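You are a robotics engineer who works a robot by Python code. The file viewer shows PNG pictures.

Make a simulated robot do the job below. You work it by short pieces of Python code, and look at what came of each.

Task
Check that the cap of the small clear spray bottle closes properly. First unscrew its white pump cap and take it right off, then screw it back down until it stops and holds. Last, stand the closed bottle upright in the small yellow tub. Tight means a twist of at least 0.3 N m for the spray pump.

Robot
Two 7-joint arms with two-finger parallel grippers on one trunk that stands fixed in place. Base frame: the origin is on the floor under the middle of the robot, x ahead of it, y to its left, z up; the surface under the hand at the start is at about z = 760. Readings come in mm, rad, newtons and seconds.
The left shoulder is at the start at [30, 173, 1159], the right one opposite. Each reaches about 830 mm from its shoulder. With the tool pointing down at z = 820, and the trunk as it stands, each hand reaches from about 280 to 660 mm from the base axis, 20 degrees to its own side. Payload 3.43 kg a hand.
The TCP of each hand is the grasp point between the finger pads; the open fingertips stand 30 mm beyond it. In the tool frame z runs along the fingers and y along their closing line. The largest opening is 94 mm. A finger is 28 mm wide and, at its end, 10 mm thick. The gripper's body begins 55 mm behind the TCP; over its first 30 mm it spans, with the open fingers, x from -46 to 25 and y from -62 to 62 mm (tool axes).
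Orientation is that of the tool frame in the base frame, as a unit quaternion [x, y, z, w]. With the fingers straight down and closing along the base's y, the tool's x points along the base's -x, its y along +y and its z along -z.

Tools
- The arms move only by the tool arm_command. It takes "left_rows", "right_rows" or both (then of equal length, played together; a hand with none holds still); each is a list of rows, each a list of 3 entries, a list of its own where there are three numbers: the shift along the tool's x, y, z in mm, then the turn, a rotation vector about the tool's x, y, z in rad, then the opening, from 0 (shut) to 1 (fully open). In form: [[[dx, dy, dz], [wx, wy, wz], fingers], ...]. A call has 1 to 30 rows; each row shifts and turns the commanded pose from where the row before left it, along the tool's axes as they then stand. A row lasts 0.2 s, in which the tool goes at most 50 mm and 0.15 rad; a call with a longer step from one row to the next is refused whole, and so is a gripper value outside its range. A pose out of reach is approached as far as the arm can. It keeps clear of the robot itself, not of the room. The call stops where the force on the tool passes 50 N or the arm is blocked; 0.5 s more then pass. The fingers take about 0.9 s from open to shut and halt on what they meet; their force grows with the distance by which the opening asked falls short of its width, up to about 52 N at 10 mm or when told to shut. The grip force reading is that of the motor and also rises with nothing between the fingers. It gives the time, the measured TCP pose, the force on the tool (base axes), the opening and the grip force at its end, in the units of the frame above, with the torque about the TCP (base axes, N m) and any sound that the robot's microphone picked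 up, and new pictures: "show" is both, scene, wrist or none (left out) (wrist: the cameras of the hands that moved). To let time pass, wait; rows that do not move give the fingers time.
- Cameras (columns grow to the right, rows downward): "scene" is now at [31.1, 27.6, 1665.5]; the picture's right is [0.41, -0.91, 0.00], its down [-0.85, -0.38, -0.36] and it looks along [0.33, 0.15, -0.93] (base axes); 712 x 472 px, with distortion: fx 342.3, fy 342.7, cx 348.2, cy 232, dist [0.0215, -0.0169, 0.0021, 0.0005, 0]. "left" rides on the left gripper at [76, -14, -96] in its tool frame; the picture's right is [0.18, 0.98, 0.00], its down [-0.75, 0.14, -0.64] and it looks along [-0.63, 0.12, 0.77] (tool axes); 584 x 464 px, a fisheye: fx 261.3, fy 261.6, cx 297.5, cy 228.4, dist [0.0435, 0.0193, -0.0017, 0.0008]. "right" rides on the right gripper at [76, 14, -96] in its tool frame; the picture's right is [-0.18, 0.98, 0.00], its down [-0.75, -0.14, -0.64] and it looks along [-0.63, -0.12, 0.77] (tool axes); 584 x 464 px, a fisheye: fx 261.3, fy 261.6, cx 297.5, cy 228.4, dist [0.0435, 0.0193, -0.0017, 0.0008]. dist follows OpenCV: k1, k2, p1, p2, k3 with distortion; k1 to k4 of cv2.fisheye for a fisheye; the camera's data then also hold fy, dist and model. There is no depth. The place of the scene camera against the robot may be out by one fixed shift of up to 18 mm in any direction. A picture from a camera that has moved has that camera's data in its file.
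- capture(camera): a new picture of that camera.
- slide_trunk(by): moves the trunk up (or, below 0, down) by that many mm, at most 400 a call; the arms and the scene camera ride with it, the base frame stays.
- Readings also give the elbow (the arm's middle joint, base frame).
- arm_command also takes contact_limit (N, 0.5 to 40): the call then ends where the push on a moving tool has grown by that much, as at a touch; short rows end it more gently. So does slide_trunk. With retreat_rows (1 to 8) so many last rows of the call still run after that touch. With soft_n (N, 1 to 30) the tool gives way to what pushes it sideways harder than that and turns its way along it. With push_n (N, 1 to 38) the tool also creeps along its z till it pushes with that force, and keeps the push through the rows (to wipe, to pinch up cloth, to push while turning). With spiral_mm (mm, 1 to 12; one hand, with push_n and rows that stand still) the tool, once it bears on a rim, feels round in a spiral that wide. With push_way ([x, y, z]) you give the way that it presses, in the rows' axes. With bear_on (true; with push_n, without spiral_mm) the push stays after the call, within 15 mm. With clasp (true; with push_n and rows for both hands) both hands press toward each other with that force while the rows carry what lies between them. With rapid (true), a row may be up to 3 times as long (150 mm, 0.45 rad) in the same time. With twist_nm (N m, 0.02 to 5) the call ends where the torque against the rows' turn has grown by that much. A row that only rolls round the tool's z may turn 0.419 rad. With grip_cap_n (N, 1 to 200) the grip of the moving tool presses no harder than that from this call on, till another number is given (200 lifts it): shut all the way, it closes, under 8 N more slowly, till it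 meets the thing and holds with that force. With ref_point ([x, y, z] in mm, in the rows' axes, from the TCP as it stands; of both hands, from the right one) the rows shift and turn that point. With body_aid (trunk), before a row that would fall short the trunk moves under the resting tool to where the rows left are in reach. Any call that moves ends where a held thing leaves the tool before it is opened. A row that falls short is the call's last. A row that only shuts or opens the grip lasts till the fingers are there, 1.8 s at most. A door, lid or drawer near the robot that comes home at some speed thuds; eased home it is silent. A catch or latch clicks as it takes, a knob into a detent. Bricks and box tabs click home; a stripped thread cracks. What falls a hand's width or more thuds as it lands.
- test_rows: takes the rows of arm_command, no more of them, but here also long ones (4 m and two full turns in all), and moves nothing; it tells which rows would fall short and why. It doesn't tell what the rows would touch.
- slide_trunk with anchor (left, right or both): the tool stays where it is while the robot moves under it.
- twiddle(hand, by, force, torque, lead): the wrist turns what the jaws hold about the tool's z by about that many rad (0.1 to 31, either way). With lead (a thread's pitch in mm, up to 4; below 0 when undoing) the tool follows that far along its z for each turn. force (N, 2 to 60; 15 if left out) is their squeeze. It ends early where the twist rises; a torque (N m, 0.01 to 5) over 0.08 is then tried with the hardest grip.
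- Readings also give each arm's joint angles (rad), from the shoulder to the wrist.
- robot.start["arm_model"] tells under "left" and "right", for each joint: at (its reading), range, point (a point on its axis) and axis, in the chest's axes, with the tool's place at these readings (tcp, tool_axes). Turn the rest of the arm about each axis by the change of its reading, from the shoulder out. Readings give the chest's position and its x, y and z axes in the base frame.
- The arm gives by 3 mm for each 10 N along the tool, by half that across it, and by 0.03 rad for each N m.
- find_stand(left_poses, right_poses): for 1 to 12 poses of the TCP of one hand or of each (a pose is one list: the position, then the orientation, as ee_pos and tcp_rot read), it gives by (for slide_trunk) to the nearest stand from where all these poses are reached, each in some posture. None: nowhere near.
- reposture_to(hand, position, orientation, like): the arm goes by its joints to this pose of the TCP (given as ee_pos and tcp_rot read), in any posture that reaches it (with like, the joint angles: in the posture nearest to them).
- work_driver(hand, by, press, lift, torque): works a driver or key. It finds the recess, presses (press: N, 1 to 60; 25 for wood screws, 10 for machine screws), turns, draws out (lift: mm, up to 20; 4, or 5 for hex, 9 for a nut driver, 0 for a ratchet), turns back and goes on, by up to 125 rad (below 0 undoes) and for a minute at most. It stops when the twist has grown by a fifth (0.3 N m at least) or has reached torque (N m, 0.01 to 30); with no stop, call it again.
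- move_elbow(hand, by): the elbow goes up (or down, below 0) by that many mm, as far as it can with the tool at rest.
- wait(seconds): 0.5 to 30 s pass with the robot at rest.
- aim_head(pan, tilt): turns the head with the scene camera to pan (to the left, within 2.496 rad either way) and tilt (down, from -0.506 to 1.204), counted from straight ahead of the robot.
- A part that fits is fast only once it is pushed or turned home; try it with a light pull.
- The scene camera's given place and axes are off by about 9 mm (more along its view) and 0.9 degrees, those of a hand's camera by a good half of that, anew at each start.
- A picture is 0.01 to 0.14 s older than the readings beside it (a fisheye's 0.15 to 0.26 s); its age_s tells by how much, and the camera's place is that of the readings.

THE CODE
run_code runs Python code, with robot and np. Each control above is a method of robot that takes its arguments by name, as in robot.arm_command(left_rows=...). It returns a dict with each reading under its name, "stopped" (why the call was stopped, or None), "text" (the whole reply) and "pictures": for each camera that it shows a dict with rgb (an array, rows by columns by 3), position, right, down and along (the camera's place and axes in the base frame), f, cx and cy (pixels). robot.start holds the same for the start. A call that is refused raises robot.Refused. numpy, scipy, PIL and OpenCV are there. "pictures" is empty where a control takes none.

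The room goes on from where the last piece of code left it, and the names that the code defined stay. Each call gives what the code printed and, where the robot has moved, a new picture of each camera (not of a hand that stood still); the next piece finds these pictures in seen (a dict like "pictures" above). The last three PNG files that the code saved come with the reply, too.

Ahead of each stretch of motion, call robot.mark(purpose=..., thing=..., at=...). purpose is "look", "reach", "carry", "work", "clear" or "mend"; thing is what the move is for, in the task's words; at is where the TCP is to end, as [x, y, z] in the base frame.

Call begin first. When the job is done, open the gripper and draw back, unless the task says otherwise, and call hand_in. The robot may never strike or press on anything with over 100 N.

Request:
begin()

```text
The code runs in /workdir/runs/start0.
clock: 0.0
left_ee_pos: [442.2, 169.5, 1150.8]
left_tcp_rot: [0.001, 1.0, -0.001, 0.0]
left_force: [-0.1, -0.5, 0.1]
left_moment: [-0.04, 0.0, 0.0]
left_grip_width: 94.0
left_grip_force: 0.0
left_joint angles: [-0.157, 0.333, 0.017, 1.731, -0.382, 1.168, 0.342]
left_elbow: [171.5, 257.0, 1441.1]
right_ee_pos: [437.1, -236.6, 1069.2]
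right_tcp_rot: [-0.001, 1.0, -0.001, 0.0]
right_force: [0.4, 0.1, 0.5]
right_moment: [-0.02, -0.01, -0.02]
right_grip_width: 93.9
right_grip_force: 0.0
right_joint angles: [0.003, 0.379, -0.058, 1.861, -0.415, 0.927, 0.199]
right_elbow: [184.0, -273.7, 1425.0]
trunk travel left (down, up): [-276.0, 134.0]
chest position: [-0.2, -0.0, 1159.1]
chest axes: [[1.0, 0.0, 0.0], [0.0, 1.0, 0.0], [0.0, 0.0, 1.0]]
head pan, tilt: [0.422, 1.201]
at 0 s; pictures: scene, right, left
```

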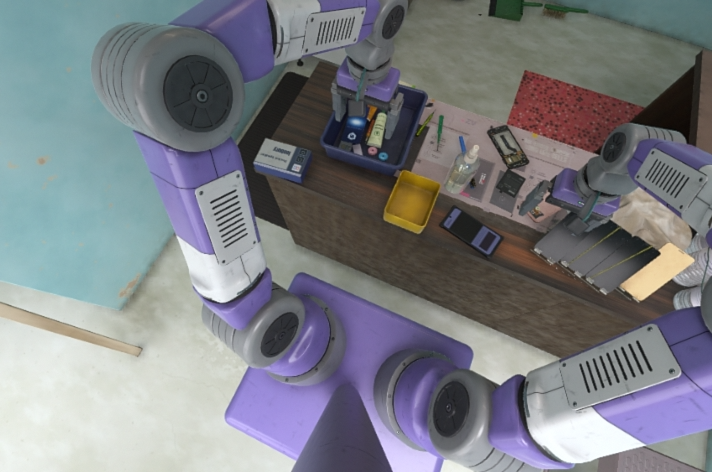

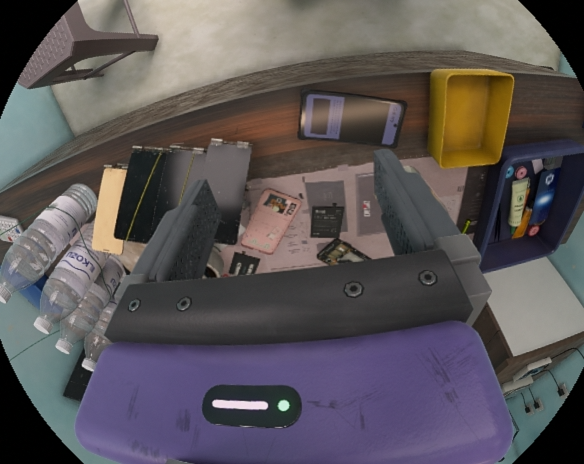

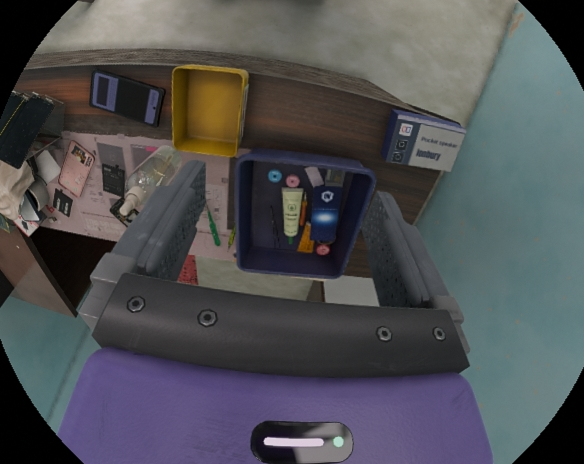

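```python
import numpy as np, cv2
from PIL import Image
s=robot.start
for k,v in s.items():
    if k not in('pictures','text'): print(k,v)
for c,p in s['pictures'].items():
    print(c,{k:v for k,v in p.items() if k!='rgb'})
def crop(p,box,scale,name):
    im=Image.fromarray(p['rgb']).crop(box)
    im=im.resize((im.width*scale,im.height*scale),Image.BICUBIC); im.save(name)
crop(s['pictures']['scene'],(370,90,570,270),5,'a.png')
crop(s['pictures']['left'],(70,50,270,250),5,'b.png')
```

```text
stopped None
clock 0.0
left_ee_pos [442.2, 169.5, 1150.8]
left_tcp_rot [0.001, 1.0, -0.001, 0.0]
left_force [-0.1, -0.5, 0.1]
left_moment [-0.04, 0.0, 0.0]
left_grip_width 94.0
left_grip_force 0.0
left_joint angles [-0.157, 0.333, 0.017, 1.731, -0.382, 1.168, 0.342]
left_elbow [171.5, 257.0, 1441.1]
right_ee_pos [437.1, -236.6, 1069.2]
right_tcp_rot [-0.001, 1.0, -0.001, 0.0]
right_force [0.4, 0.1, 0.5]
right_moment [-0.02, -0.01, -0.02]
right_grip_width 93.9
right_grip_force 0.0
right_joint angles [0.003, 0.379, -0.058, 1.861, -0.415, 0.927, 0.199]
right_elbow [184.0, -273.7, 1425.0]
trunk travel left (down, up) [-276.0, 134.0]
chest position [-0.2, -0.0, 1159.1]
chest axes [[1.0, 0.0, 0.0], [0.0, 1.0, 0.0], [0.0, 0.0, 1.0]]
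head pan, tilt [0.422, 1.201]
arm_model {'left': {'at': [-0.15691, 0.33388, 0.01833, 1.73172, -0.38258, 1.16693, 0.34243], 'range': [[-2.25147, 2.25147], [-1.46608, 2.05949], [-2.56563, 2.56563], [0.03491, 2.56563], [-2.86234, 2.86234], [-2.00713, 2.00713], [-3.00197, 3.00197]], 'point': [[30.0, 119.2, -148.5], [30.0, 173.4, 0.0], [61.3, 200.1, 87.5], [167.4, 252.9, 282.9], [266.5, 231.6, 275.7], [441.8, 169.1, 196.2], [441.8, 169.1, 126.2]], 'axis': [[0.0, 0.3429, 0.9394], [0.1562, 0.9278, -0.3387], [-0.3238, -0.2759, -0.905], [0.1733, 0.9231, -0.3433], [-0.8662, 0.3087, 0.3929], [0.3357, 0.942, 0.0], [-0.0001, 0.0, 1.0]], 'slides': [False, False, False, False, False, False, False], 'tcp': [441.8, 169.1, -8.8], 'tool_axes': [[-1.0, 0.0, -0.0001], [0.0, 1.0, 0.0], [0.0001, 0.0, -1.0]]}, 'right': {'at': [0.00314, 0.37891, -0.05742, 1.86017, -0.41539, 0.9259, 0.19967], 'range': [[-2.25147, 2.25147], [-1.46608, 2.05949], [-2.56563, 2.56563], [0.03491, 2.56563], [-2.86234, 2.86234], [-2.00713, 2.00713], [-3.00197, 3.00197]], 'point': [[30.0, -119.2, -148.5], [30.0, -173.4, 0.0], [65.8, -204.4, 84.4], [182.2, -274.0, 268.2], [278.7, -269.1, 236.9], [437.2, -237.0, 115.3], [437.2, -237.0, 45.3]], 'axis': [[0.0, 0.3429, -0.9394], [0.0031, 0.9394, 0.3429], [0.3698, -0.3197, 0.8724], [0.0563, 0.9449, 0.3224], [0.7833, 0.1584, -0.6011], [-0.1983, 0.9802, -0.0001], [0.0, -0.0001, -1.0]], 'slides': [False, False, False, False, False, False, False], 'tcp': [437.2, -237.1, -89.7], 'tool_axes': [[-1.0, 0.0001, 0.0], [0.0001, 1.0, -0.0001], [0.0, -0.0001, -1.0]]}}
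scene {'position': array([  31.1,   27.6, 1665.5]), 'right': array([ 0.4106, -0.9118,  0.    ]), 'down': array([-0.8498, -0.3827, -0.3624]), 'along': array([ 0.3304,  0.1488, -0.932 ]), 'f': 342.3, 'cx': 348.2, 'cy': 232.0, 'fy': 342.7, 'dist': array([ 0.0215, -0.0169,  0.0021,  0.0005,  0.    ]), 'model': 'radial', 'age_s': 0.05}
right {'position': array([ 362.2, -221.7, 1165.7]), 'right': array([1.853e-01, 9.827e-01, 4.000e-04]), 'down': array([ 0.7535, -0.1424,  0.6418]), 'along': array([ 0.6308, -0.1186, -0.7668]), 'f': 261.3, 'cx': 297.5, 'cy': 228.4, 'fy': 261.6, 'dist': array([ 0.0435,  0.0193, -0.0017,  0.0008]), 'model': 'fisheye', 'age_s': 0.2}
left {'position': array([ 364.3,  153.9, 1246.2]), 'right': array([-0.1846,  0.9828, -0.0011]), 'down': array([0.7533, 0.1423, 0.6421]), 'along': array([ 0.6312,  0.1177, -0.7666]), 'f': 261.3, 'cx': 297.5, 'cy': 228.4, 'fy': 261.6, 'dist': array([ 0.0435,  0.0193, -0.0017,  0.0008]), 'model': 'fisheye', 'age_s': 0.245}
at 0 s; pictures: a.png, b.png
```

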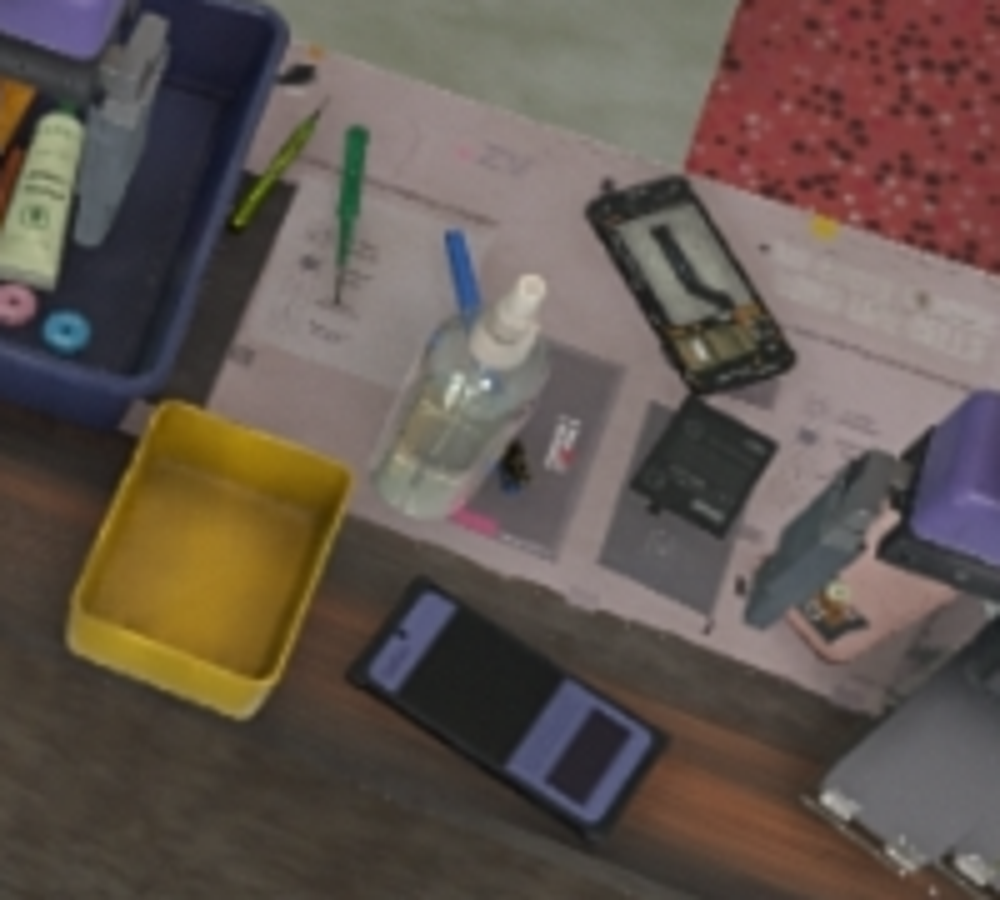

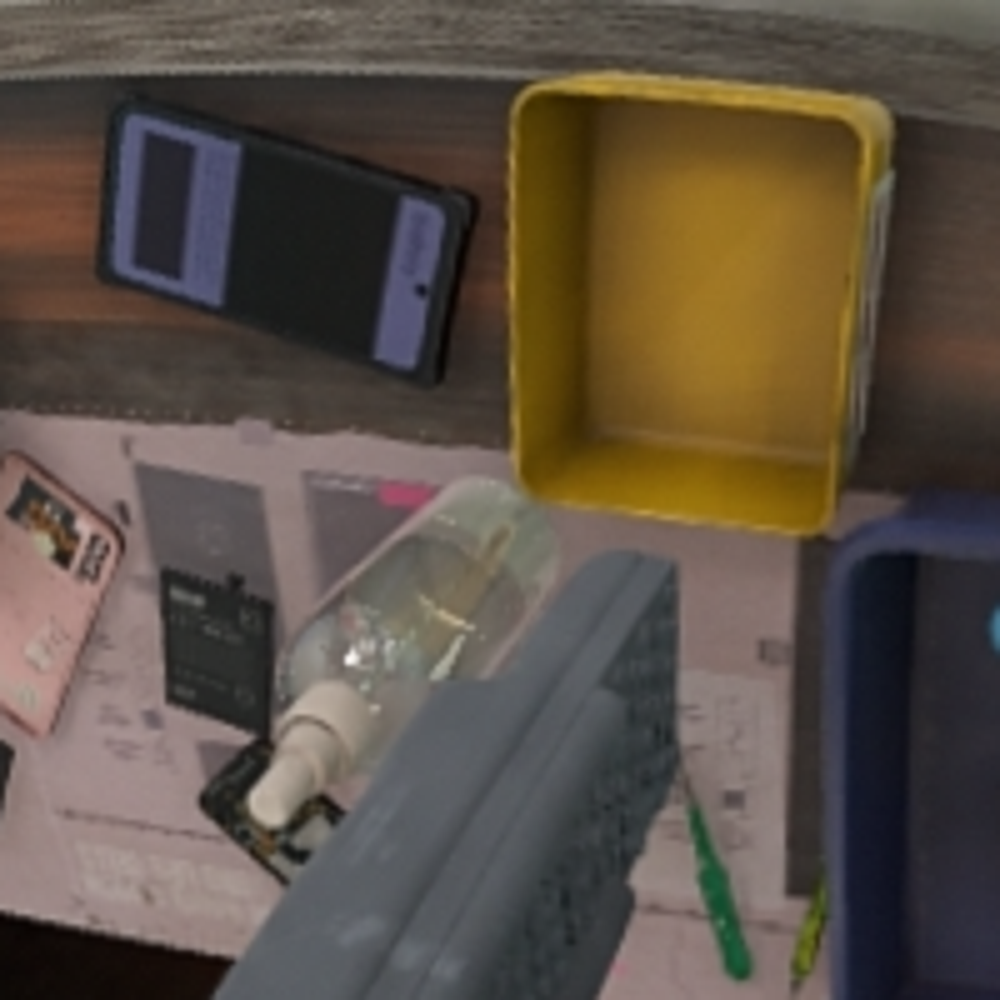

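```python
from scipy.spatial.transform import Rotation as Rot
def K(p): return np.array([[p['f'],0,p['cx']],[0,p['fy'],p['cy']],[0,0,1.]])
def Rc(p): return np.array([p['right'],p['down'],p['along']]).T
def ray(p,uv):
    pt=np.array([[uv]],float)
    if p['model']=='fisheye': n=cv2.fisheye.undistortPoints(pt,K(p),np.array(p['dist'],float))[0,0]
    else: n=cv2.undistortPoints(pt,K(p),np.array(p['dist'],float))[0,0]
    d=Rc(p)@np.array([n[0],n[1],1]); return np.array(p['position'],float),d/np.linalg.norm(d)
def proj(p,X):
    X=np.atleast_2d(np.array(X,float)); Xc=(X-p['position'])@Rc(p)
    if p['model']=='fisheye':
        r=np.hypot(Xc[:,0],Xc[:,1]); th=np.arctan2(r,Xc[:,2]); k=p['dist']
        td=th*(1+k[0]*th**2+k[1]*th**4+k[2]*th**6+k[3]*th**8)
        return np.c_[p['f']*td*Xc[:,0]/r+p['cx'],p['fy']*td*Xc[:,1]/r+p['cy']]
    return cv2.projectPoints(Xc.reshape(-1,1,3),np.zeros(3),np.zeros(3),K(p),np.array(p['dist'],float))[0][:,0]
def onz(p,uv,z):
    o,d=ray(p,uv); return o+d*(z-o[2])/d[2]
def tri(obs):
    A=np.zeros((3,3));b=np.zeros(3);L=[]
    for p,uv in obs:
        o,d=ray(p,uv); M=np.eye(3)-np.outer(d,d); A+=M;b+=M@o;L.append((o,M))
    X=np.linalg.solve(A,b); return X,[round(float(np.linalg.norm(M@(X-o))),1) for o,M in L]
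np.set_printoptions(precision=3,suppress=True)
P0=s['pictures']; S,L,R=P0['scene'],P0['left'],P0['right']
sc=lambda x,y:(370+x/5-.4,90+y/5-.4)
lc=lambda x,y:(70+x/5-.4,50+y/5-.4)
print('top',tri([(S,sc(532,287)),(L,lc(268,805))]))
print('collar',tri([(S,sc(502,340)),(L,lc(328,725))]))
print('base',onz(S,sc(420,475),760),onz(L,lc(495,535),760))
print('tub corners')
print(tri([(S,sc(165,402)),(L,lc(830,530)),(R,(500,163))]))
print(tri([(S,sc(352,470)),(L,lc(518,495)),(R,(441,167))]))
print(tri([(S,sc(265,690)),(L,lc(515,90)),(R,(446,71))]))
print(tri([(S,sc(75,605)),(L,lc(865,115)),(R,(513,74))]))
print('phone')
print(tri([(S,sc(420,577)),(L,lc(437,385)),(R,(396,148))]))
print(tri([(S,sc(668,740)),(L,lc(97,275)),(R,(299,138))]))
print(tri([(S,sc(403,633)),(L,lc(422,290))]))
crop(R,(290,50,530,290),4,'a.png')
```

```text
top (array([588.472, -49.256, 989.378]), [0.4, 0.4])
collar (array([586.126, -49.342, 950.71 ]), [1.5, 1.5])
base [620.545 -52.941 760.   ] [619.474 -78.563 760.   ]
tub corners
(array([566.355,  88.56 , 823.773]), [10.3, 8.1, 3.0])
(array([564.059, -25.651, 827.228]), [14.0, 9.4, 6.9])
(array([421.466, -26.12 , 822.425]), [13.6, 9.2, 8.0])
(array([423.573,  86.815, 822.018]), [11.4, 7.6, 5.7])
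phone
(array([546.618, -84.659, 775.078]), [12.5, 7.1, 6.6])
(array([ 501.531, -236.354,  787.878]), [12.4, 4.5, 9.0])
(array([492.208, -71.744, 816.111]), [4.6, 4.6])
at 0 s; pictures: a.png
```

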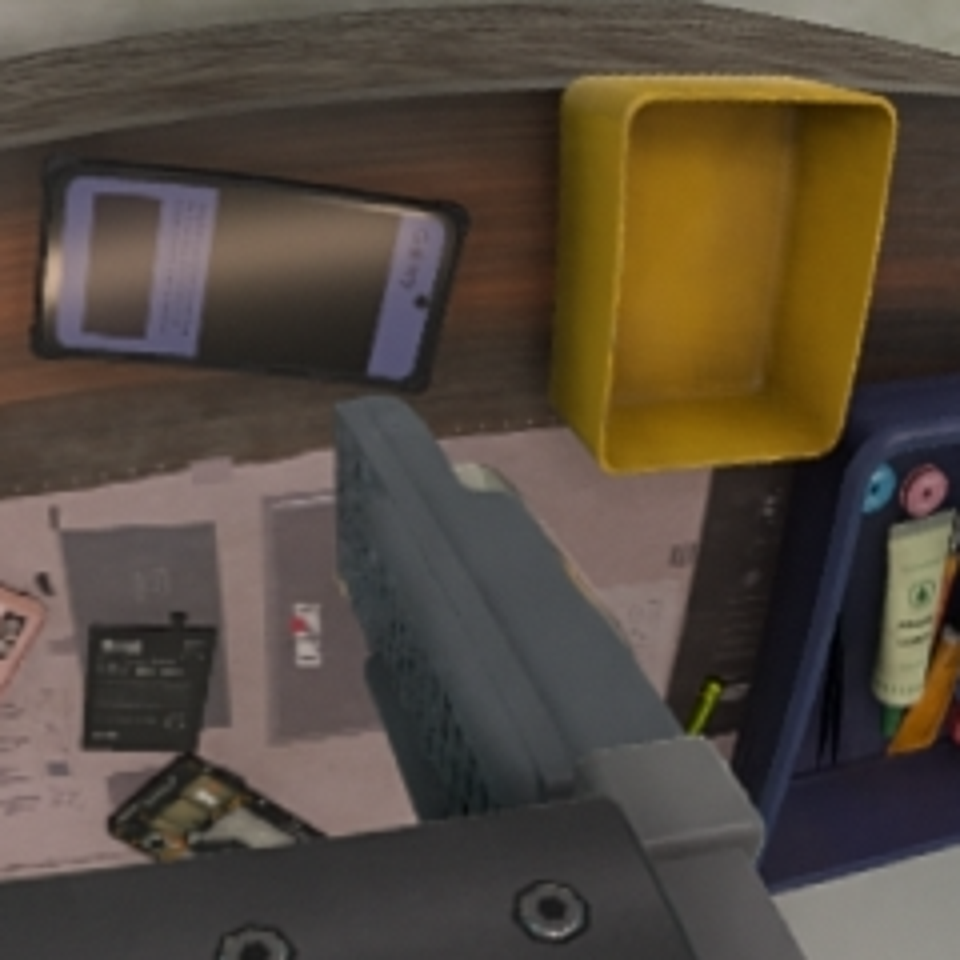

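```python
from scipy.optimize import least_squares
rc=lambda x,y:(290+x/4-.375,50+y/4-.375)
C={'dot':(sc(403,633),lc(422,290),rc(423,301)),
'blue':(sc(66,331),(275,176),rc(878,487)),
'pink':(sc(12,304),(292.5,181),rc(924,490)),
'batt':(sc(654,508),lc(236,582),rc(178,619)),
'bit':(sc(741,585),lc(122,513),rc(43,583)),
't1':(sc(167,403),lc(828,527),rc(832,450)),
't2':(sc(350,472),lc(523,492),rc(609,467)),
't3':(sc(267,685),lc(521,92),rc(636,103)),
't4':(sc(77,607),lc(860,122),rc(890,105)),
'b1':(sc(630,485),lc(163,570),rc(90,627)),
'b2':(sc(722,538),lc(273,602),rc(215,628)),
'b3':(sc(778,445),lc(165,703),rc(81,749)),
'top':(sc(532,287),lc(268,805),None),
'collar':(sc(502,340),lc(328,725),None),
}
def adj(p,x):
    q=dict(p); Rm=Rot.from_rotvec(x[3:6]).as_matrix()@Rc(p)
    q['position']=p['position']+x[:3]; q['right'],q['down'],q['along']=Rm.T; return q
names=list(C)
X0=np.array([tri([(p,uv) for p,uv in zip((S,L,R),C[n]) if uv is not None])[0] for n in names])
def res(x):
    cams=[adj(p,x[6*i:6*i+6]) for i,p in enumerate((S,L,R))]
    X=x[18:].reshape(-1,3); r=[]
    for n,Xi in zip(names,X):
        for p,uv in zip(cams,C[n]):
            if uv is not None: r+=list((proj(p,Xi)[0]-uv)/0.6)
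    r+=list(x[0:3]/10)+list(x[3:6]/.01)+list(x[6:9]/3)+list(x[9:12]/.006)+list(x[12:15]/3)+list(x[15:18]/.006)
    r.append((X[names.index('bit')][2]-762)/3)
    return np.array(r)
o=least_squares(res,np.r_[np.zeros(18),X0.ravel()])
print(o.cost,o.x[:18].reshape(3,6))
for n,X in zip(names,o.x[18:].reshape(-1,3)): print(n,X)
S1,L1,R1=[adj(p,o.x[6*i:6*i+6]) for i,p in enumerate((S,L,R))]
print('base',onz(S1,sc(420,475),760),onz(L1,lc(495,535),760))
for uv in [(255,165),(325,62),(415,95),(600,160),(430,95),(405,175),(322,145),(540,250),(600,295),(640,300),(700,55),(690,145)]:
    print(uv,onz(S1,uv,760))
crop(S,(425,125,500,205),12,'a.png')
crop(L,(105,135,195,235),10,'b.png')
crop(S,(220,0,712,330),3,'c.png')
```

```text
967.3415408982529 [[-8.839 -7.328 11.479 -0.004  0.    -0.012]
 [ 0.386  1.067 -2.118  0.004  0.006  0.001]
 [ 0.409 -0.406 -1.1   -0.001 -0.004  0.002]]
dot [506.724 -92.646 772.557]
blue [619.416 159.195 773.127]
pink [627.036 197.009 768.757]
batt [ 648.081 -205.987  766.178]
bit [ 618.839 -265.222  764.184]
t1 [566.713  82.1   818.545]
t2 [563.209 -30.294 823.05 ]
t3 [423.861 -29.846 820.005]
t4 [424.584  80.827 818.033]
b1 [ 647.027 -233.59   765.97 ]
b2 [ 655.109 -202.272  765.916]
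b3 [ 717.801 -262.806  769.435]
top [616.955 -72.678 952.106]
collar [615.175 -72.942 908.682]
base [617.72  -72.639 760.   ] [614.851 -72.776 760.   ]
(255, 165) [436.687 512.161 760.   ]
(325, 62) [907.217 491.811 760.   ]
(415, 95) [895.719 149.974 760.   ]
(600, 160) [ 883.932 -463.308  760.   ]
(430, 95) [916.063 103.398 760.   ]
(405, 175) [590.081  73.702 760.   ]
(322, 145) [586.872 353.425 760.   ]
(540, 250) [ 514.978 -355.679  760.   ]
(600, 295) [ 453.58  -528.533  760.   ]
(640, 300) [ 482.953 -628.154  760.   ]
(700, 55) [1491.567 -732.698  760.   ]
(690, 145) [1059.401 -719.653  760.   ]
at 0 s; pictures: a.png, b.png, c.png
```

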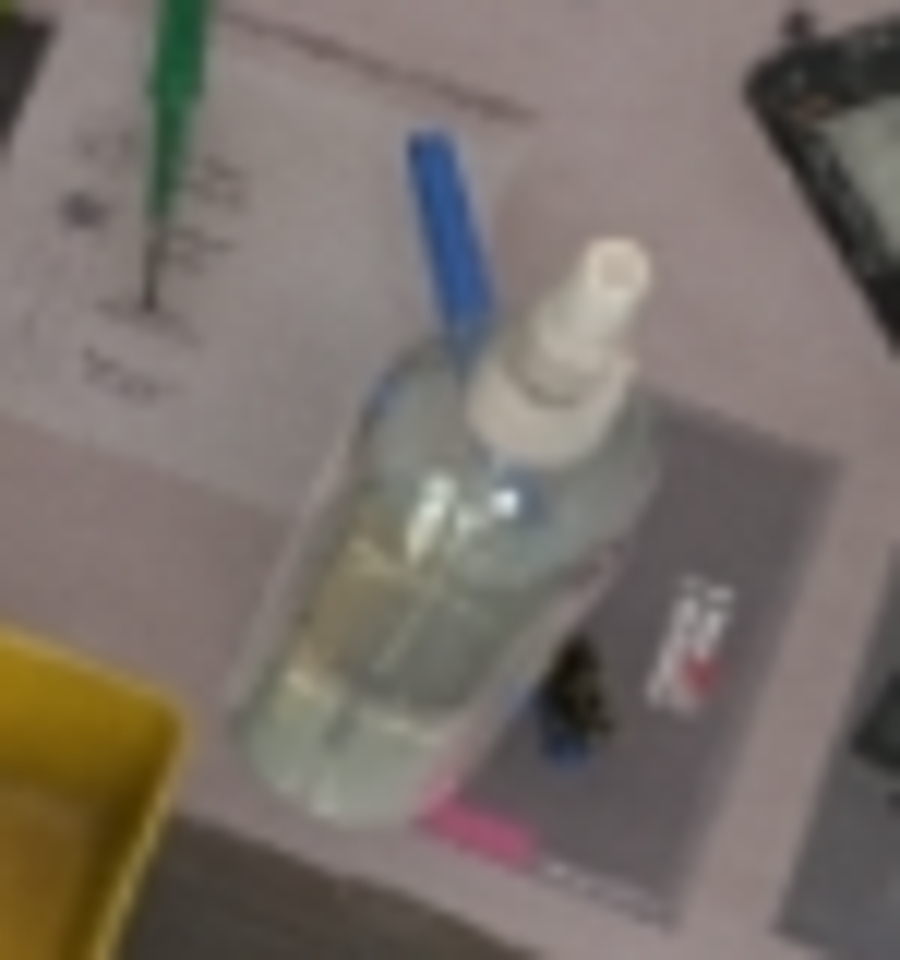

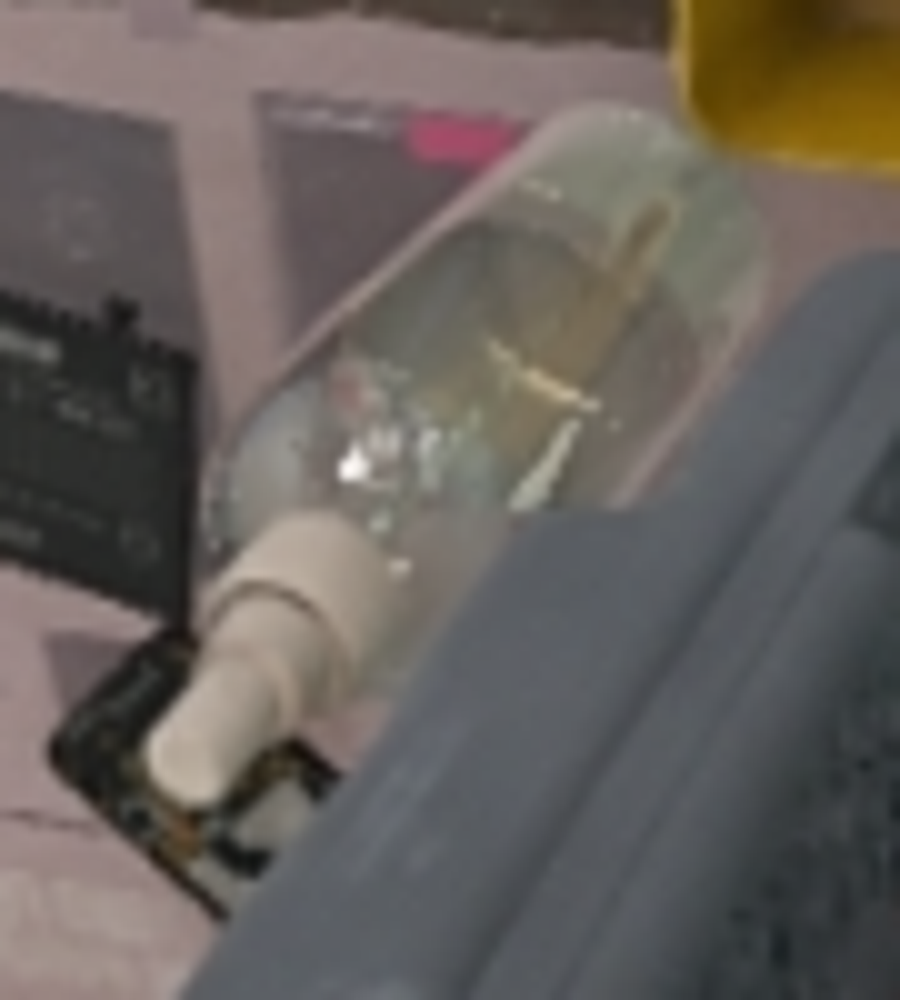

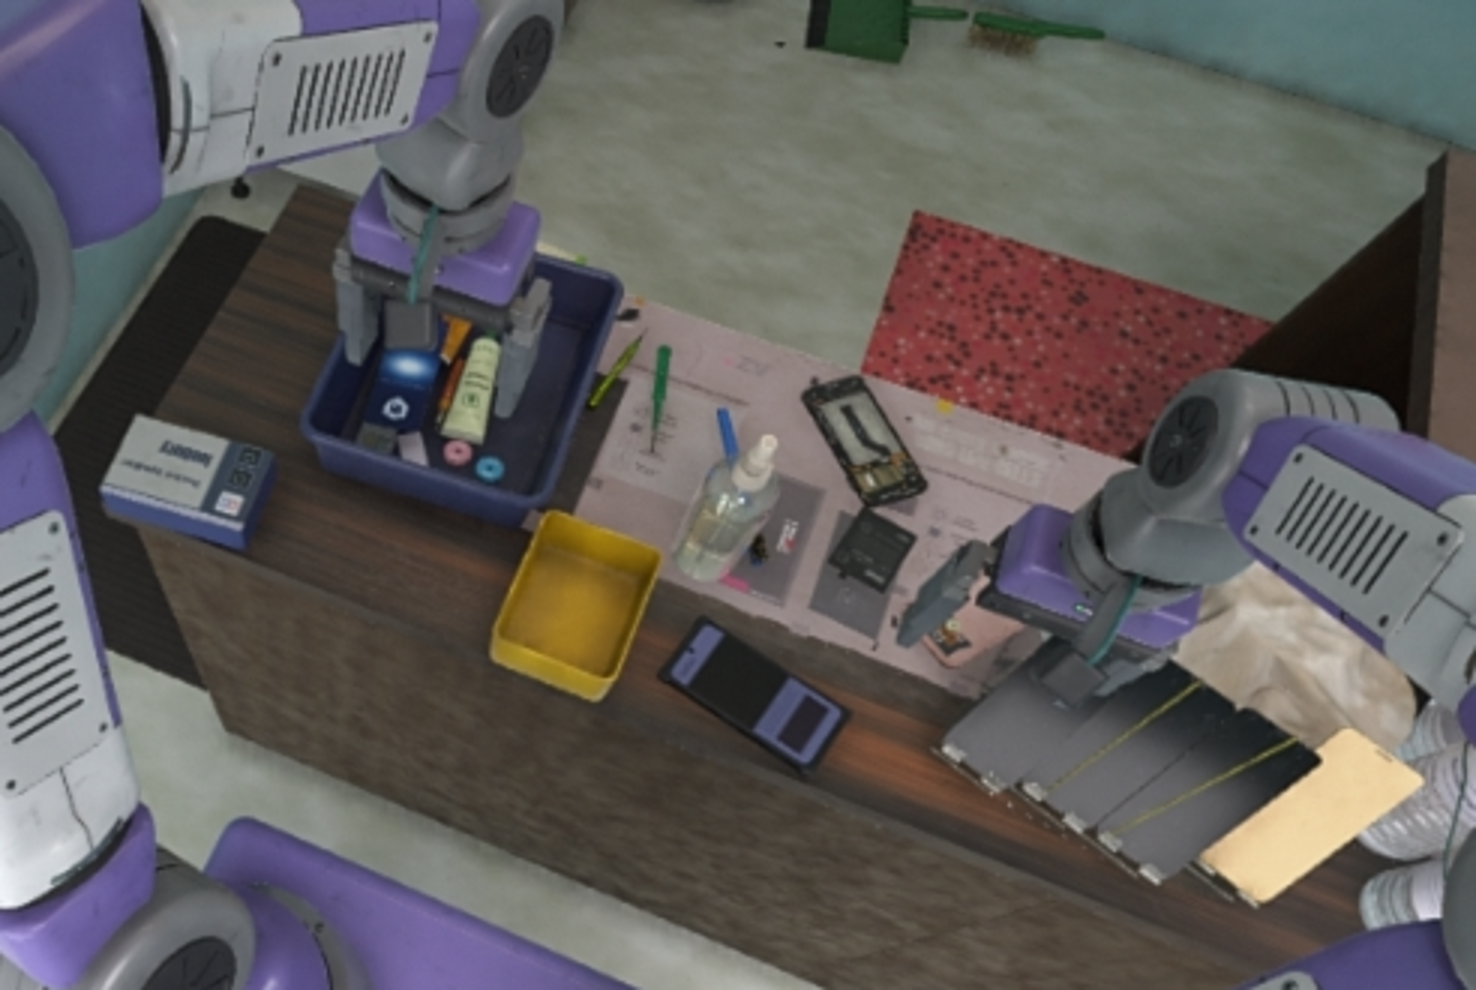

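```python
for k in ('b1','b2','b3'): C.pop(k,None)
names=list(C)
X0=np.array([tri([(p,uv) for p,uv in zip((S,L,R),C[n]) if uv is not None])[0] for n in names])
o=least_squares(res,np.r_[np.zeros(18),X0.ravel()])
print(o.cost,o.x[:18].reshape(3,6))
for n,X in zip(names,o.x[18:].reshape(-1,3)): print(n,X)
S1,L1,R1=[adj(p,o.x[6*i:6*i+6]) for i,p in enumerate((S,L,R))]
ba0=o.x.copy()
def overlay(p,box,scale,name,circles=(),pts=()):
    im=Image.fromarray(p['rgb']).crop(box); im=np.array(im.resize((im.width*scale,im.height*scale),Image.BICUBIC))
    t=np.linspace(0,2*np.pi,49)
    for c,r in circles:
        uv=proj(p,np.c_[c[0]+r*np.cos(t),c[1]+r*np.sin(t),c[2]+0*t]); uv=(uv-np.array(box[:2])+.5)*scale
        for q in uv: cv2.circle(im,(int(q[0]),int(q[1])),1,(255,0,0),-1)
    for X in pts:
        q=(proj(p,X)[0]-np.array(box[:2])+.5)*scale; cv2.drawMarker(im,(int(q[0]),int(q[1])),(0,255,0),cv2.MARKER_CROSS,10,1)
    Image.fromarray(im).save(name)
bx,by=o.x[18:].reshape(-1,3)[names.index('top')][:2]
prof=[(762,30),(870,30),(900,16),(918,16),(952,7)]
cs=[((bx,by,z),r) for z,r in prof]
overlay(S1,(425,125,500,205),12,'a.png',cs); overlay(L1,(105,135,195,235),10,'b.png',cs)
AM=s['arm_model']
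def fk(h,q,chest=np.array([0,0,1159.1]),full=False):
    m=AM[h]; Rm=np.eye(3); t=np.zeros(3); pts=[]
    for i in range(7):
        p=np.array(m['point'][i]); a=np.array(m['axis'][i]); pts.append(Rm@p+t+chest)
        Ri=Rot.from_rotvec(a*(q[i]-m['at'][i])).as_matrix()
        t=t+Rm@(p-Ri@p); Rm=Rm@Ri
    P=Rm@np.array(m['tcp'])+t+chest; RR=Rm@np.array(m['tool_axes']).T
    return (P,RR,pts) if full else (P,RR)
def side(a,tilt=0):
    a=np.radians(a);t=np.radians(tilt)
    z=np.array([np.cos(a)*np.cos(t),np.sin(a)*np.cos(t),-np.sin(t)]); x=np.array([np.cos(a)*np.sin(t),np.sin(a)*np.sin(t),np.cos(t)])
    return np.c_[x,np.cross(z,x),z]
def down(yaw):
    # yaw: azimuth of tool x (deg)
    a=np.radians(yaw); x=np.array([np.cos(a),np.sin(a),0]); z=np.array([0,0,-1.]); return np.c_[x,np.cross(z,x),z]
def pose(r,h): return np.array(r[h+'_ee_pos'],float),Rot.from_quat(r[h+'_tcp_rot']).as_matrix()
def torows(p0,R0,poses,g):
    rows=[]
    for i,(p,Rm) in enumerate(poses):
        gi=g[i] if hasattr(g,'__len__') else g
        rows.append([[float(v) for v in R0.T@(p-p0)],[float(v) for v in Rot.from_matrix(R0.T@Rm).as_rotvec()],float(gi)]); p0,R0=p,Rm
    return rows
def ease(n,ramp=3):
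    w=np.array([min(1,(i+.7)/ramp,(n-i-.3)/ramp) for i in range(n)]); return np.cumsum(w)/w.sum()
def line(p0,R0,p1,R1,n,via=None,ramp=3):
    w=Rot.from_matrix(R0.T@R1).as_rotvec(); out=[]
    for u in ease(n,ramp):
        p=p0+(p1-p0)*u if via is None else (1-u)**2*p0+2*u*(1-u)*np.array(via)+u*u*p1
        out.append((p,R0@Rot.from_rotvec(w*u).as_matrix()))
    return out
B=np.array([bx,by,850.])
pr,Rr=pose(s,'right')
for a in (35,45,55,65):
    Rt=side(a); pre=B-Rt[:,2]*85+[0,0,10]
    ps=line(pr,Rr,pre,Rt,24)+line(pre,Rt,B,Rt,5)
    print(a,robot.test_rows(right_rows=torows(pr,Rr,ps,1))['text'])
```

```text
7.243209085538409 [[-6.772 -8.259  6.984 -0.003 -0.001 -0.013]
 [ 0.36   0.934 -2.555  0.005  0.005  0.003]
 [ 0.25  -0.19   0.686 -0.002 -0.003  0.001]]
dot [507.302 -92.125 772.549]
blue [619.59  159.341 774.096]
pink [627.13  197.03  769.858]
batt [ 649.62  -205.953  764.883]
bit [ 620.055 -265.239  763.24 ]
t1 [566.941  82.431 819.41 ]
t2 [563.726 -29.769 823.36 ]
t3 [424.162 -29.264 820.789]
t4 [424.808  81.103 819.446]
top [617.613 -72.41  951.625]
collar [615.935 -72.668 908.171]
35 every row is in reach
45 every row is in reach
55 every row is in reach
65 every row is in reach
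at 0 s; pictures: scene, a.png, b.png
```

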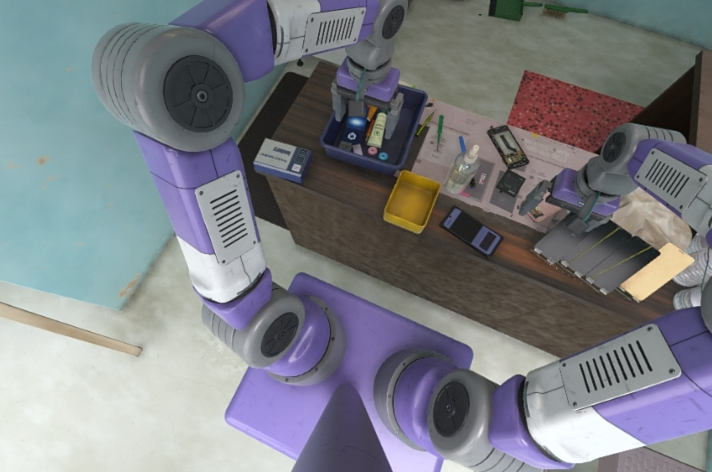

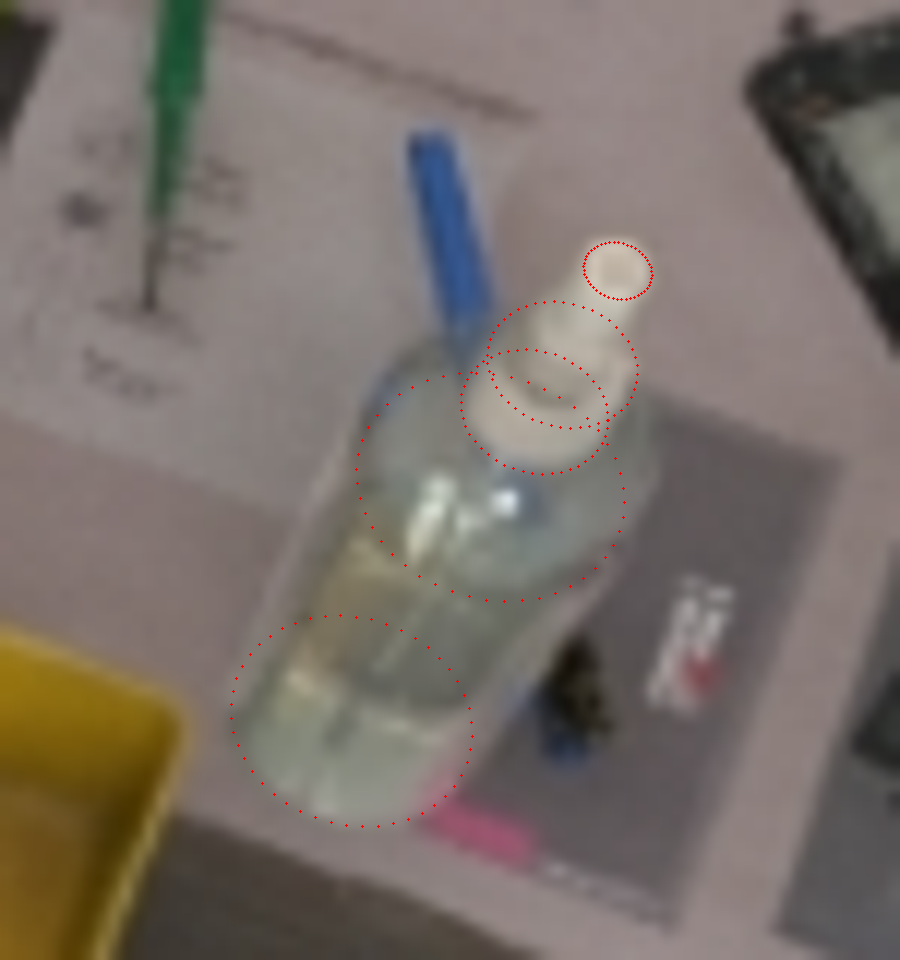

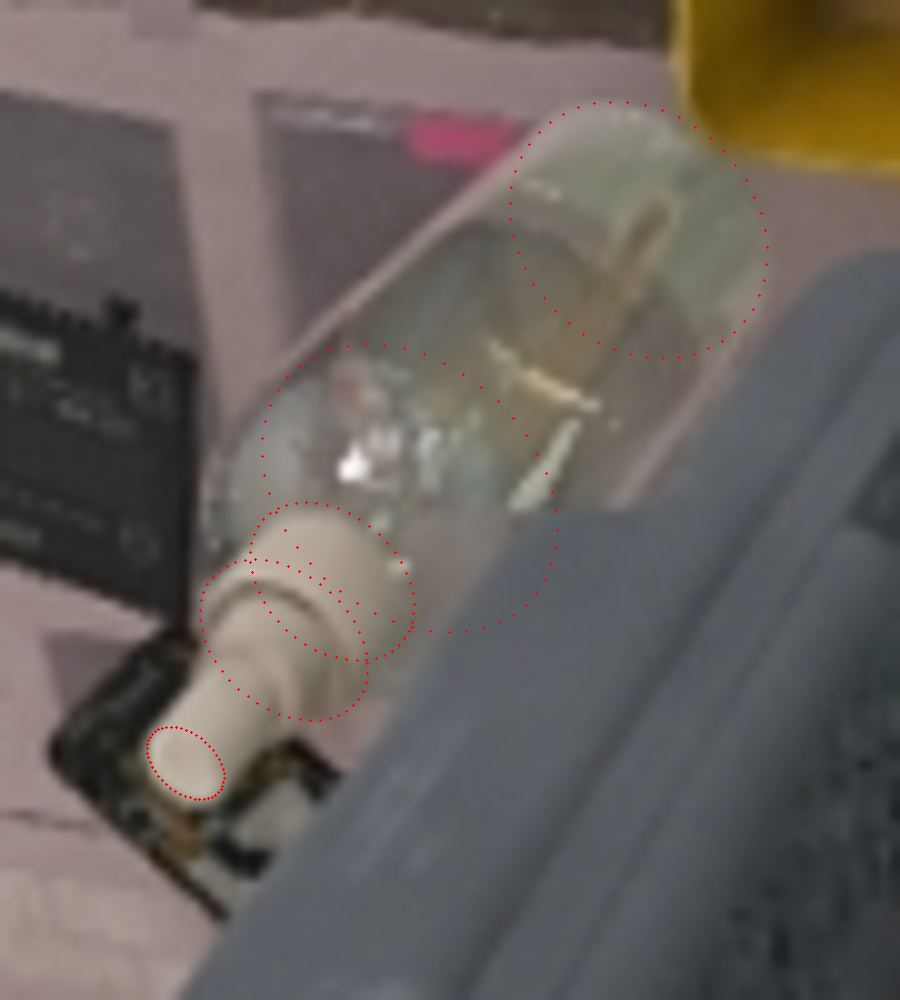

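```python
def ik(h,p,Rm,q0,chest=np.array([0,0,1159.1])):
    rg=np.array(AM[h]['range'])
    def f(q):
        P,RR=fk(h,q,chest); return np.r_[(P-p),300*Rot.from_matrix(Rm.T@RR).as_rotvec(),1.0*(q-q0)]
    o=least_squares(f,np.clip(q0,rg[:,0]+1e-3,rg[:,1]-1e-3),bounds=(rg[:,0],rg[:,1])); return o.x,np.linalg.norm(o.fun[:6])
GP=np.array([[x,y,z] for x in(-14,14) for y in(-60,-47,47,60) for z in(30,0,-30)]+[[x,y,z] for x in(-46,25) for y in(-62,0,62) for z in(-55,-85,-120)]+[[x,y,z] for x in(60,100) for y in(-40,40) for z in(-75,-120)],float)
Rt=side(50); pre=B-Rt[:,2]*90+[0,0,25]
via=B-Rt[:,2]*190+[0,0,60]
ps=line(pr,Rr,pre,Rt,21,via=via)
q=np.array(s['right_joint angles'])
for p,Rm in ps:
    q,e=ik('right',p,Rm,q); G=GP@Rm.T+p; pts=fk('right',q,full=True)[2]
    print(p.round(),q.round(2),round(e,1),'d',np.hypot(*(G[:,:2]-B[:2]).T).min().round(),'zmin',G[:,2].min().round(),'elb',pts[3].round(),'wr',pts[5].round())
rows=torows(pr,Rr,ps,1); print(max(np.linalg.norm(r[1]) for r in rows))
q,e=ik('right',B,Rt,q); print(q,e)
W=np.array([530,-70,930.])
q,e=ik('right',W,Rt,q); print(q,e,fk('right',q,full=True)[2][3])
pl,Rl=pose(s,'left'); q=np.array(s['left_joint angles'])
for z in (1010,1100,1180):
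    q,e=ik('left',np.array([W[0],W[1],z]),Rl,q); print(q,e)
```

```text
[ 439. -236. 1065.] [ 0.02  0.39 -0.06  1.85 -0.39  0.93  0.2 ] 0.0 d 167.0 zmin 1034.0 elb [ 186. -275. 1425.] wr [ 441. -240. 1270.]
[ 442. -235. 1056.] [ 0.05  0.43 -0.05  1.82 -0.33  0.93  0.18] 0.0 d 164.0 zmin 1021.0 elb [ 195. -279. 1417.] wr [ 449. -250. 1260.]
[ 448. -233. 1041.] [ 0.11  0.48 -0.03  1.77 -0.23  0.94  0.17] 0.0 d 160.0 zmin 1001.0 elb [ 209. -286. 1405.] wr [ 460. -265. 1243.]
[ 454. -230. 1025.] [ 0.18  0.54 -0.01  1.72 -0.12  0.95  0.16] 0.0 d 158.0 zmin 981.0 elb [ 223. -294. 1390.] wr [ 471. -282. 1223.]
[ 461. -227. 1010.] [ 0.24  0.6   0.02  1.67 -0.02  0.97  0.15] 0.0 d 157.0 zmin 961.0 elb [ 236. -304. 1373.] wr [ 481. -299. 1201.]
[ 467. -223.  996.] [0.3  0.66 0.04 1.62 0.07 0.99 0.15] 0.0 d 147.0 zmin 944.0 elb [ 246. -314. 1356.] wr [ 488. -315. 1178.]
[ 474. -219.  982.] [0.35 0.72 0.06 1.58 0.16 1.01 0.16] 0.0 d 138.0 zmin 928.0 elb [ 255. -324. 1337.] wr [ 492. -329. 1155.]
[ 480. -215.  970.] [0.41 0.78 0.09 1.54 0.25 1.02 0.17] 0.0 d 130.0 zmin 913.0 elb [ 262. -335. 1318.] wr [ 495. -342. 1130.]
[ 487. -211.  958.] [0.46 0.84 0.12 1.5  0.33 1.03 0.18] 0.0 d 122.0 zmin 900.0 elb [ 268. -344. 1299.] wr [ 496. -353. 1105.]
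[ 494. -206.  946.] [0.51 0.89 0.14 1.47 0.41 1.04 0.2 ] 0.0 d 115.0 zmin 889.0 elb [ 271. -353. 1279.] wr [ 495. -362. 1080.]
[ 500. -201.  936.] [0.55 0.95 0.17 1.45 0.49 1.04 0.22] 0.0 d 109.0 zmin 880.0 elb [ 274. -362. 1260.] wr [ 492. -368. 1055.]
[ 507. -195.  926.] [0.59 1.   0.2  1.43 0.57 1.04 0.23] 0.0 d 101.0 zmin 872.0 elb [ 275. -370. 1241.] wr [ 488. -371. 1030.]
[ 514. -189.  917.] [0.63 1.06 0.23 1.42 0.65 1.03 0.25] 0.0 d 96.0 zmin 866.0 elb [ 275. -377. 1221.] wr [ 482. -372. 1005.]
[ 521. -183.  909.] [0.67 1.11 0.27 1.41 0.73 1.01 0.26] 0.0 d 91.0 zmin 861.0 elb [ 274. -383. 1203.] wr [ 475. -370.  981.]
[ 527. -177.  901.] [0.71 1.16 0.3  1.42 0.81 0.99 0.26] 0.0 d 88.0 zmin 853.0 elb [ 272. -388. 1184.] wr [ 467. -364.  958.]
[ 534. -170.  894.] [0.75 1.21 0.34 1.42 0.9  0.96 0.26] 0.0 d 86.0 zmin 844.0 elb [ 269. -393. 1166.] wr [ 459. -356.  937.]
[ 541. -163.  888.] [0.78 1.27 0.39 1.44 0.99 0.93 0.25] 0.0 d 83.0 zmin 837.0 elb [ 265. -397. 1147.] wr [ 450. -344.  918.]
[ 548. -155.  883.] [0.82 1.32 0.44 1.45 1.08 0.9  0.23] 0.0 d 80.0 zmin 833.0 elb [ 261. -399. 1128.] wr [ 442. -330.  900.]
[ 554. -148.  878.] [0.85 1.37 0.48 1.47 1.17 0.86 0.19] 0.0 d 78.0 zmin 830.0 elb [ 256. -401. 1111.] wr [ 434. -314.  886.]
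[ 558. -143.  876.] [0.86 1.41 0.52 1.48 1.23 0.84 0.17] 0.0 d 77.0 zmin 829.0 elb [ 253. -401. 1099.] wr [ 430. -303.  878.]
[ 560. -141.  875.] [0.87 1.42 0.53 1.49 1.25 0.83 0.16] 0.0 d 76.0 zmin 829.0 elb [ 252. -401. 1095.] wr [ 428. -298.  875.]
0.13789853348539127
[0.667 1.609 0.556 1.188 1.275 0.792 0.223] 0.0036548048470019484
[ 0.875  1.349  0.645  1.82   1.566  0.678 -0.205] 0.009982670620173289 [ 252.046 -406.624 1120.142]
[-0.448  1.074  0.021  1.152 -0.37   1.104  0.658] 0.007619743116713798
[-0.488  0.984  0.041  1.029 -0.347  1.321  0.631] 0.0023876555500617924
[-0.53   0.978  0.05   0.785 -0.335  1.571  0.592] 0.005571818203320909
at 0 s; pictures: none, as the robot has not moved
```

```python
def brief(r,hs=('left','right')):
    print('t',r.get('clock'),'stopped',r['stopped'])
    for h in hs:
        if h+'_ee_pos' in r:
            print(h,r[h+'_ee_pos'],r[h+'_tcp_rot'],'F',r[h+'_force'],'M',r[h+'_moment'],'w',r[h+'_grip_width'],r[h+'_grip_force'],'q',r.get(h+'_joint angles'))
robot.mark(purpose='reach',thing='small clear spray bottle',at=[float(v) for v in B])
r=robot.arm_command(right_rows=rows)
print(r['text'])
```

```text
clock: 4.6
left_ee_pos: [442.3, 169.6, 1150.7]
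left_tcp_rot: [0.001, 1.0, -0.001, 0.0]
left_force: [-0.3, -0.2, 0.4]
left_moment: [0.03, 0.02, 0.01]
left_grip_width: 94.0
left_grip_force: 0.2
left_joint angles: [-0.157, 0.333, 0.017, 1.731, -0.382, 1.168, 0.342]
left_elbow: [171.5, 257.0, 1441.1]
right_ee_pos: [559.7, -143.0, 874.6]
right_tcp_rot: [0.641, 0.298, 0.641, -0.298]
right_force: [-0.1, 0.2, -0.2]
right_moment: [0.03, 0.01, -0.02]
right_grip_width: 93.9
right_grip_force: 0.1
right_joint angles: [0.864, 1.415, 0.515, 1.487, 1.271, 0.845, 0.148]
right_elbow: [251.5, -401.2, 1094.9]
right joints allow a turn about the tool's z of: [2.793, -4.363]
trunk travel left (down, up): [-276.0, 134.0]
chest position: [-0.1, -0.0, 1159.1]
chest axes: [[1.0, 0.0, -0.0001], [0.0, 1.0, 0.0], [0.0001, 0.0, 1.0]]
head pan, tilt: [0.422, 1.201]
at 5 s; pictures: scene, right
```

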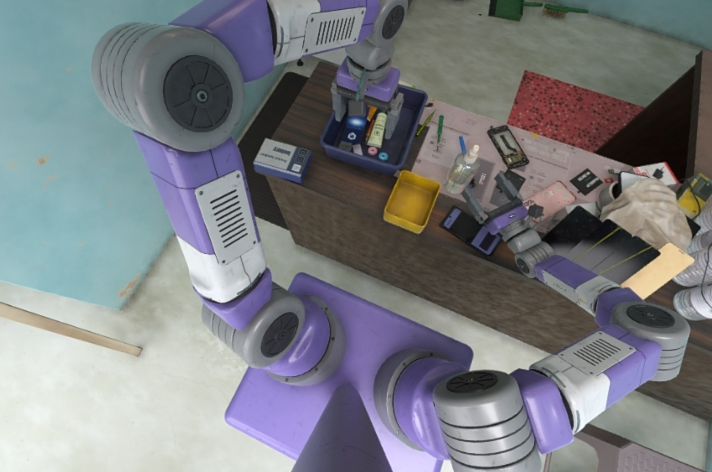

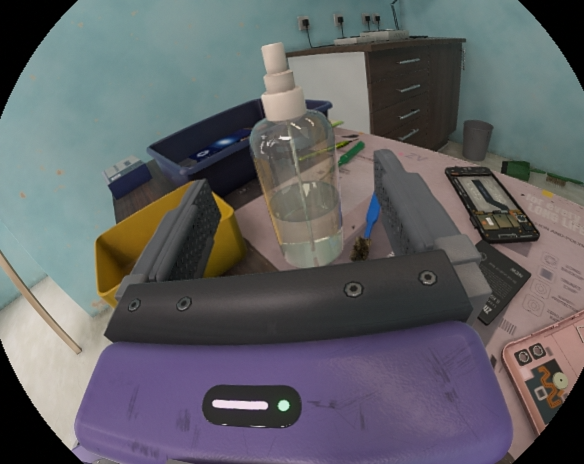

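```python
R2=seen['right']; S2=seen['scene']
def handfix(p,pref,x):
    # carry a correction found in base axes for picture pref over to picture p of the same hand camera
    T=Rc(p)@Rc(pref).T
    return adj(p,np.r_[T@x[:3],T@x[3:6]])
R2a=handfix(R2,R,ba0[12:18])
prof=[(762,30),(885,30),(900,15),(918,15),(952,7)]
cs=[((bx,by,z),r_) for z,r_ in prof]
overlay(R2a,(220,30,380,280),5,'a.png',cs)
crop(R2,(240,30,350,150),9,'b.png')
crop(R2,(240,130,360,280),7,'c.png')
```

```text
at 5 s; pictures: a.png, b.png, c.png
```

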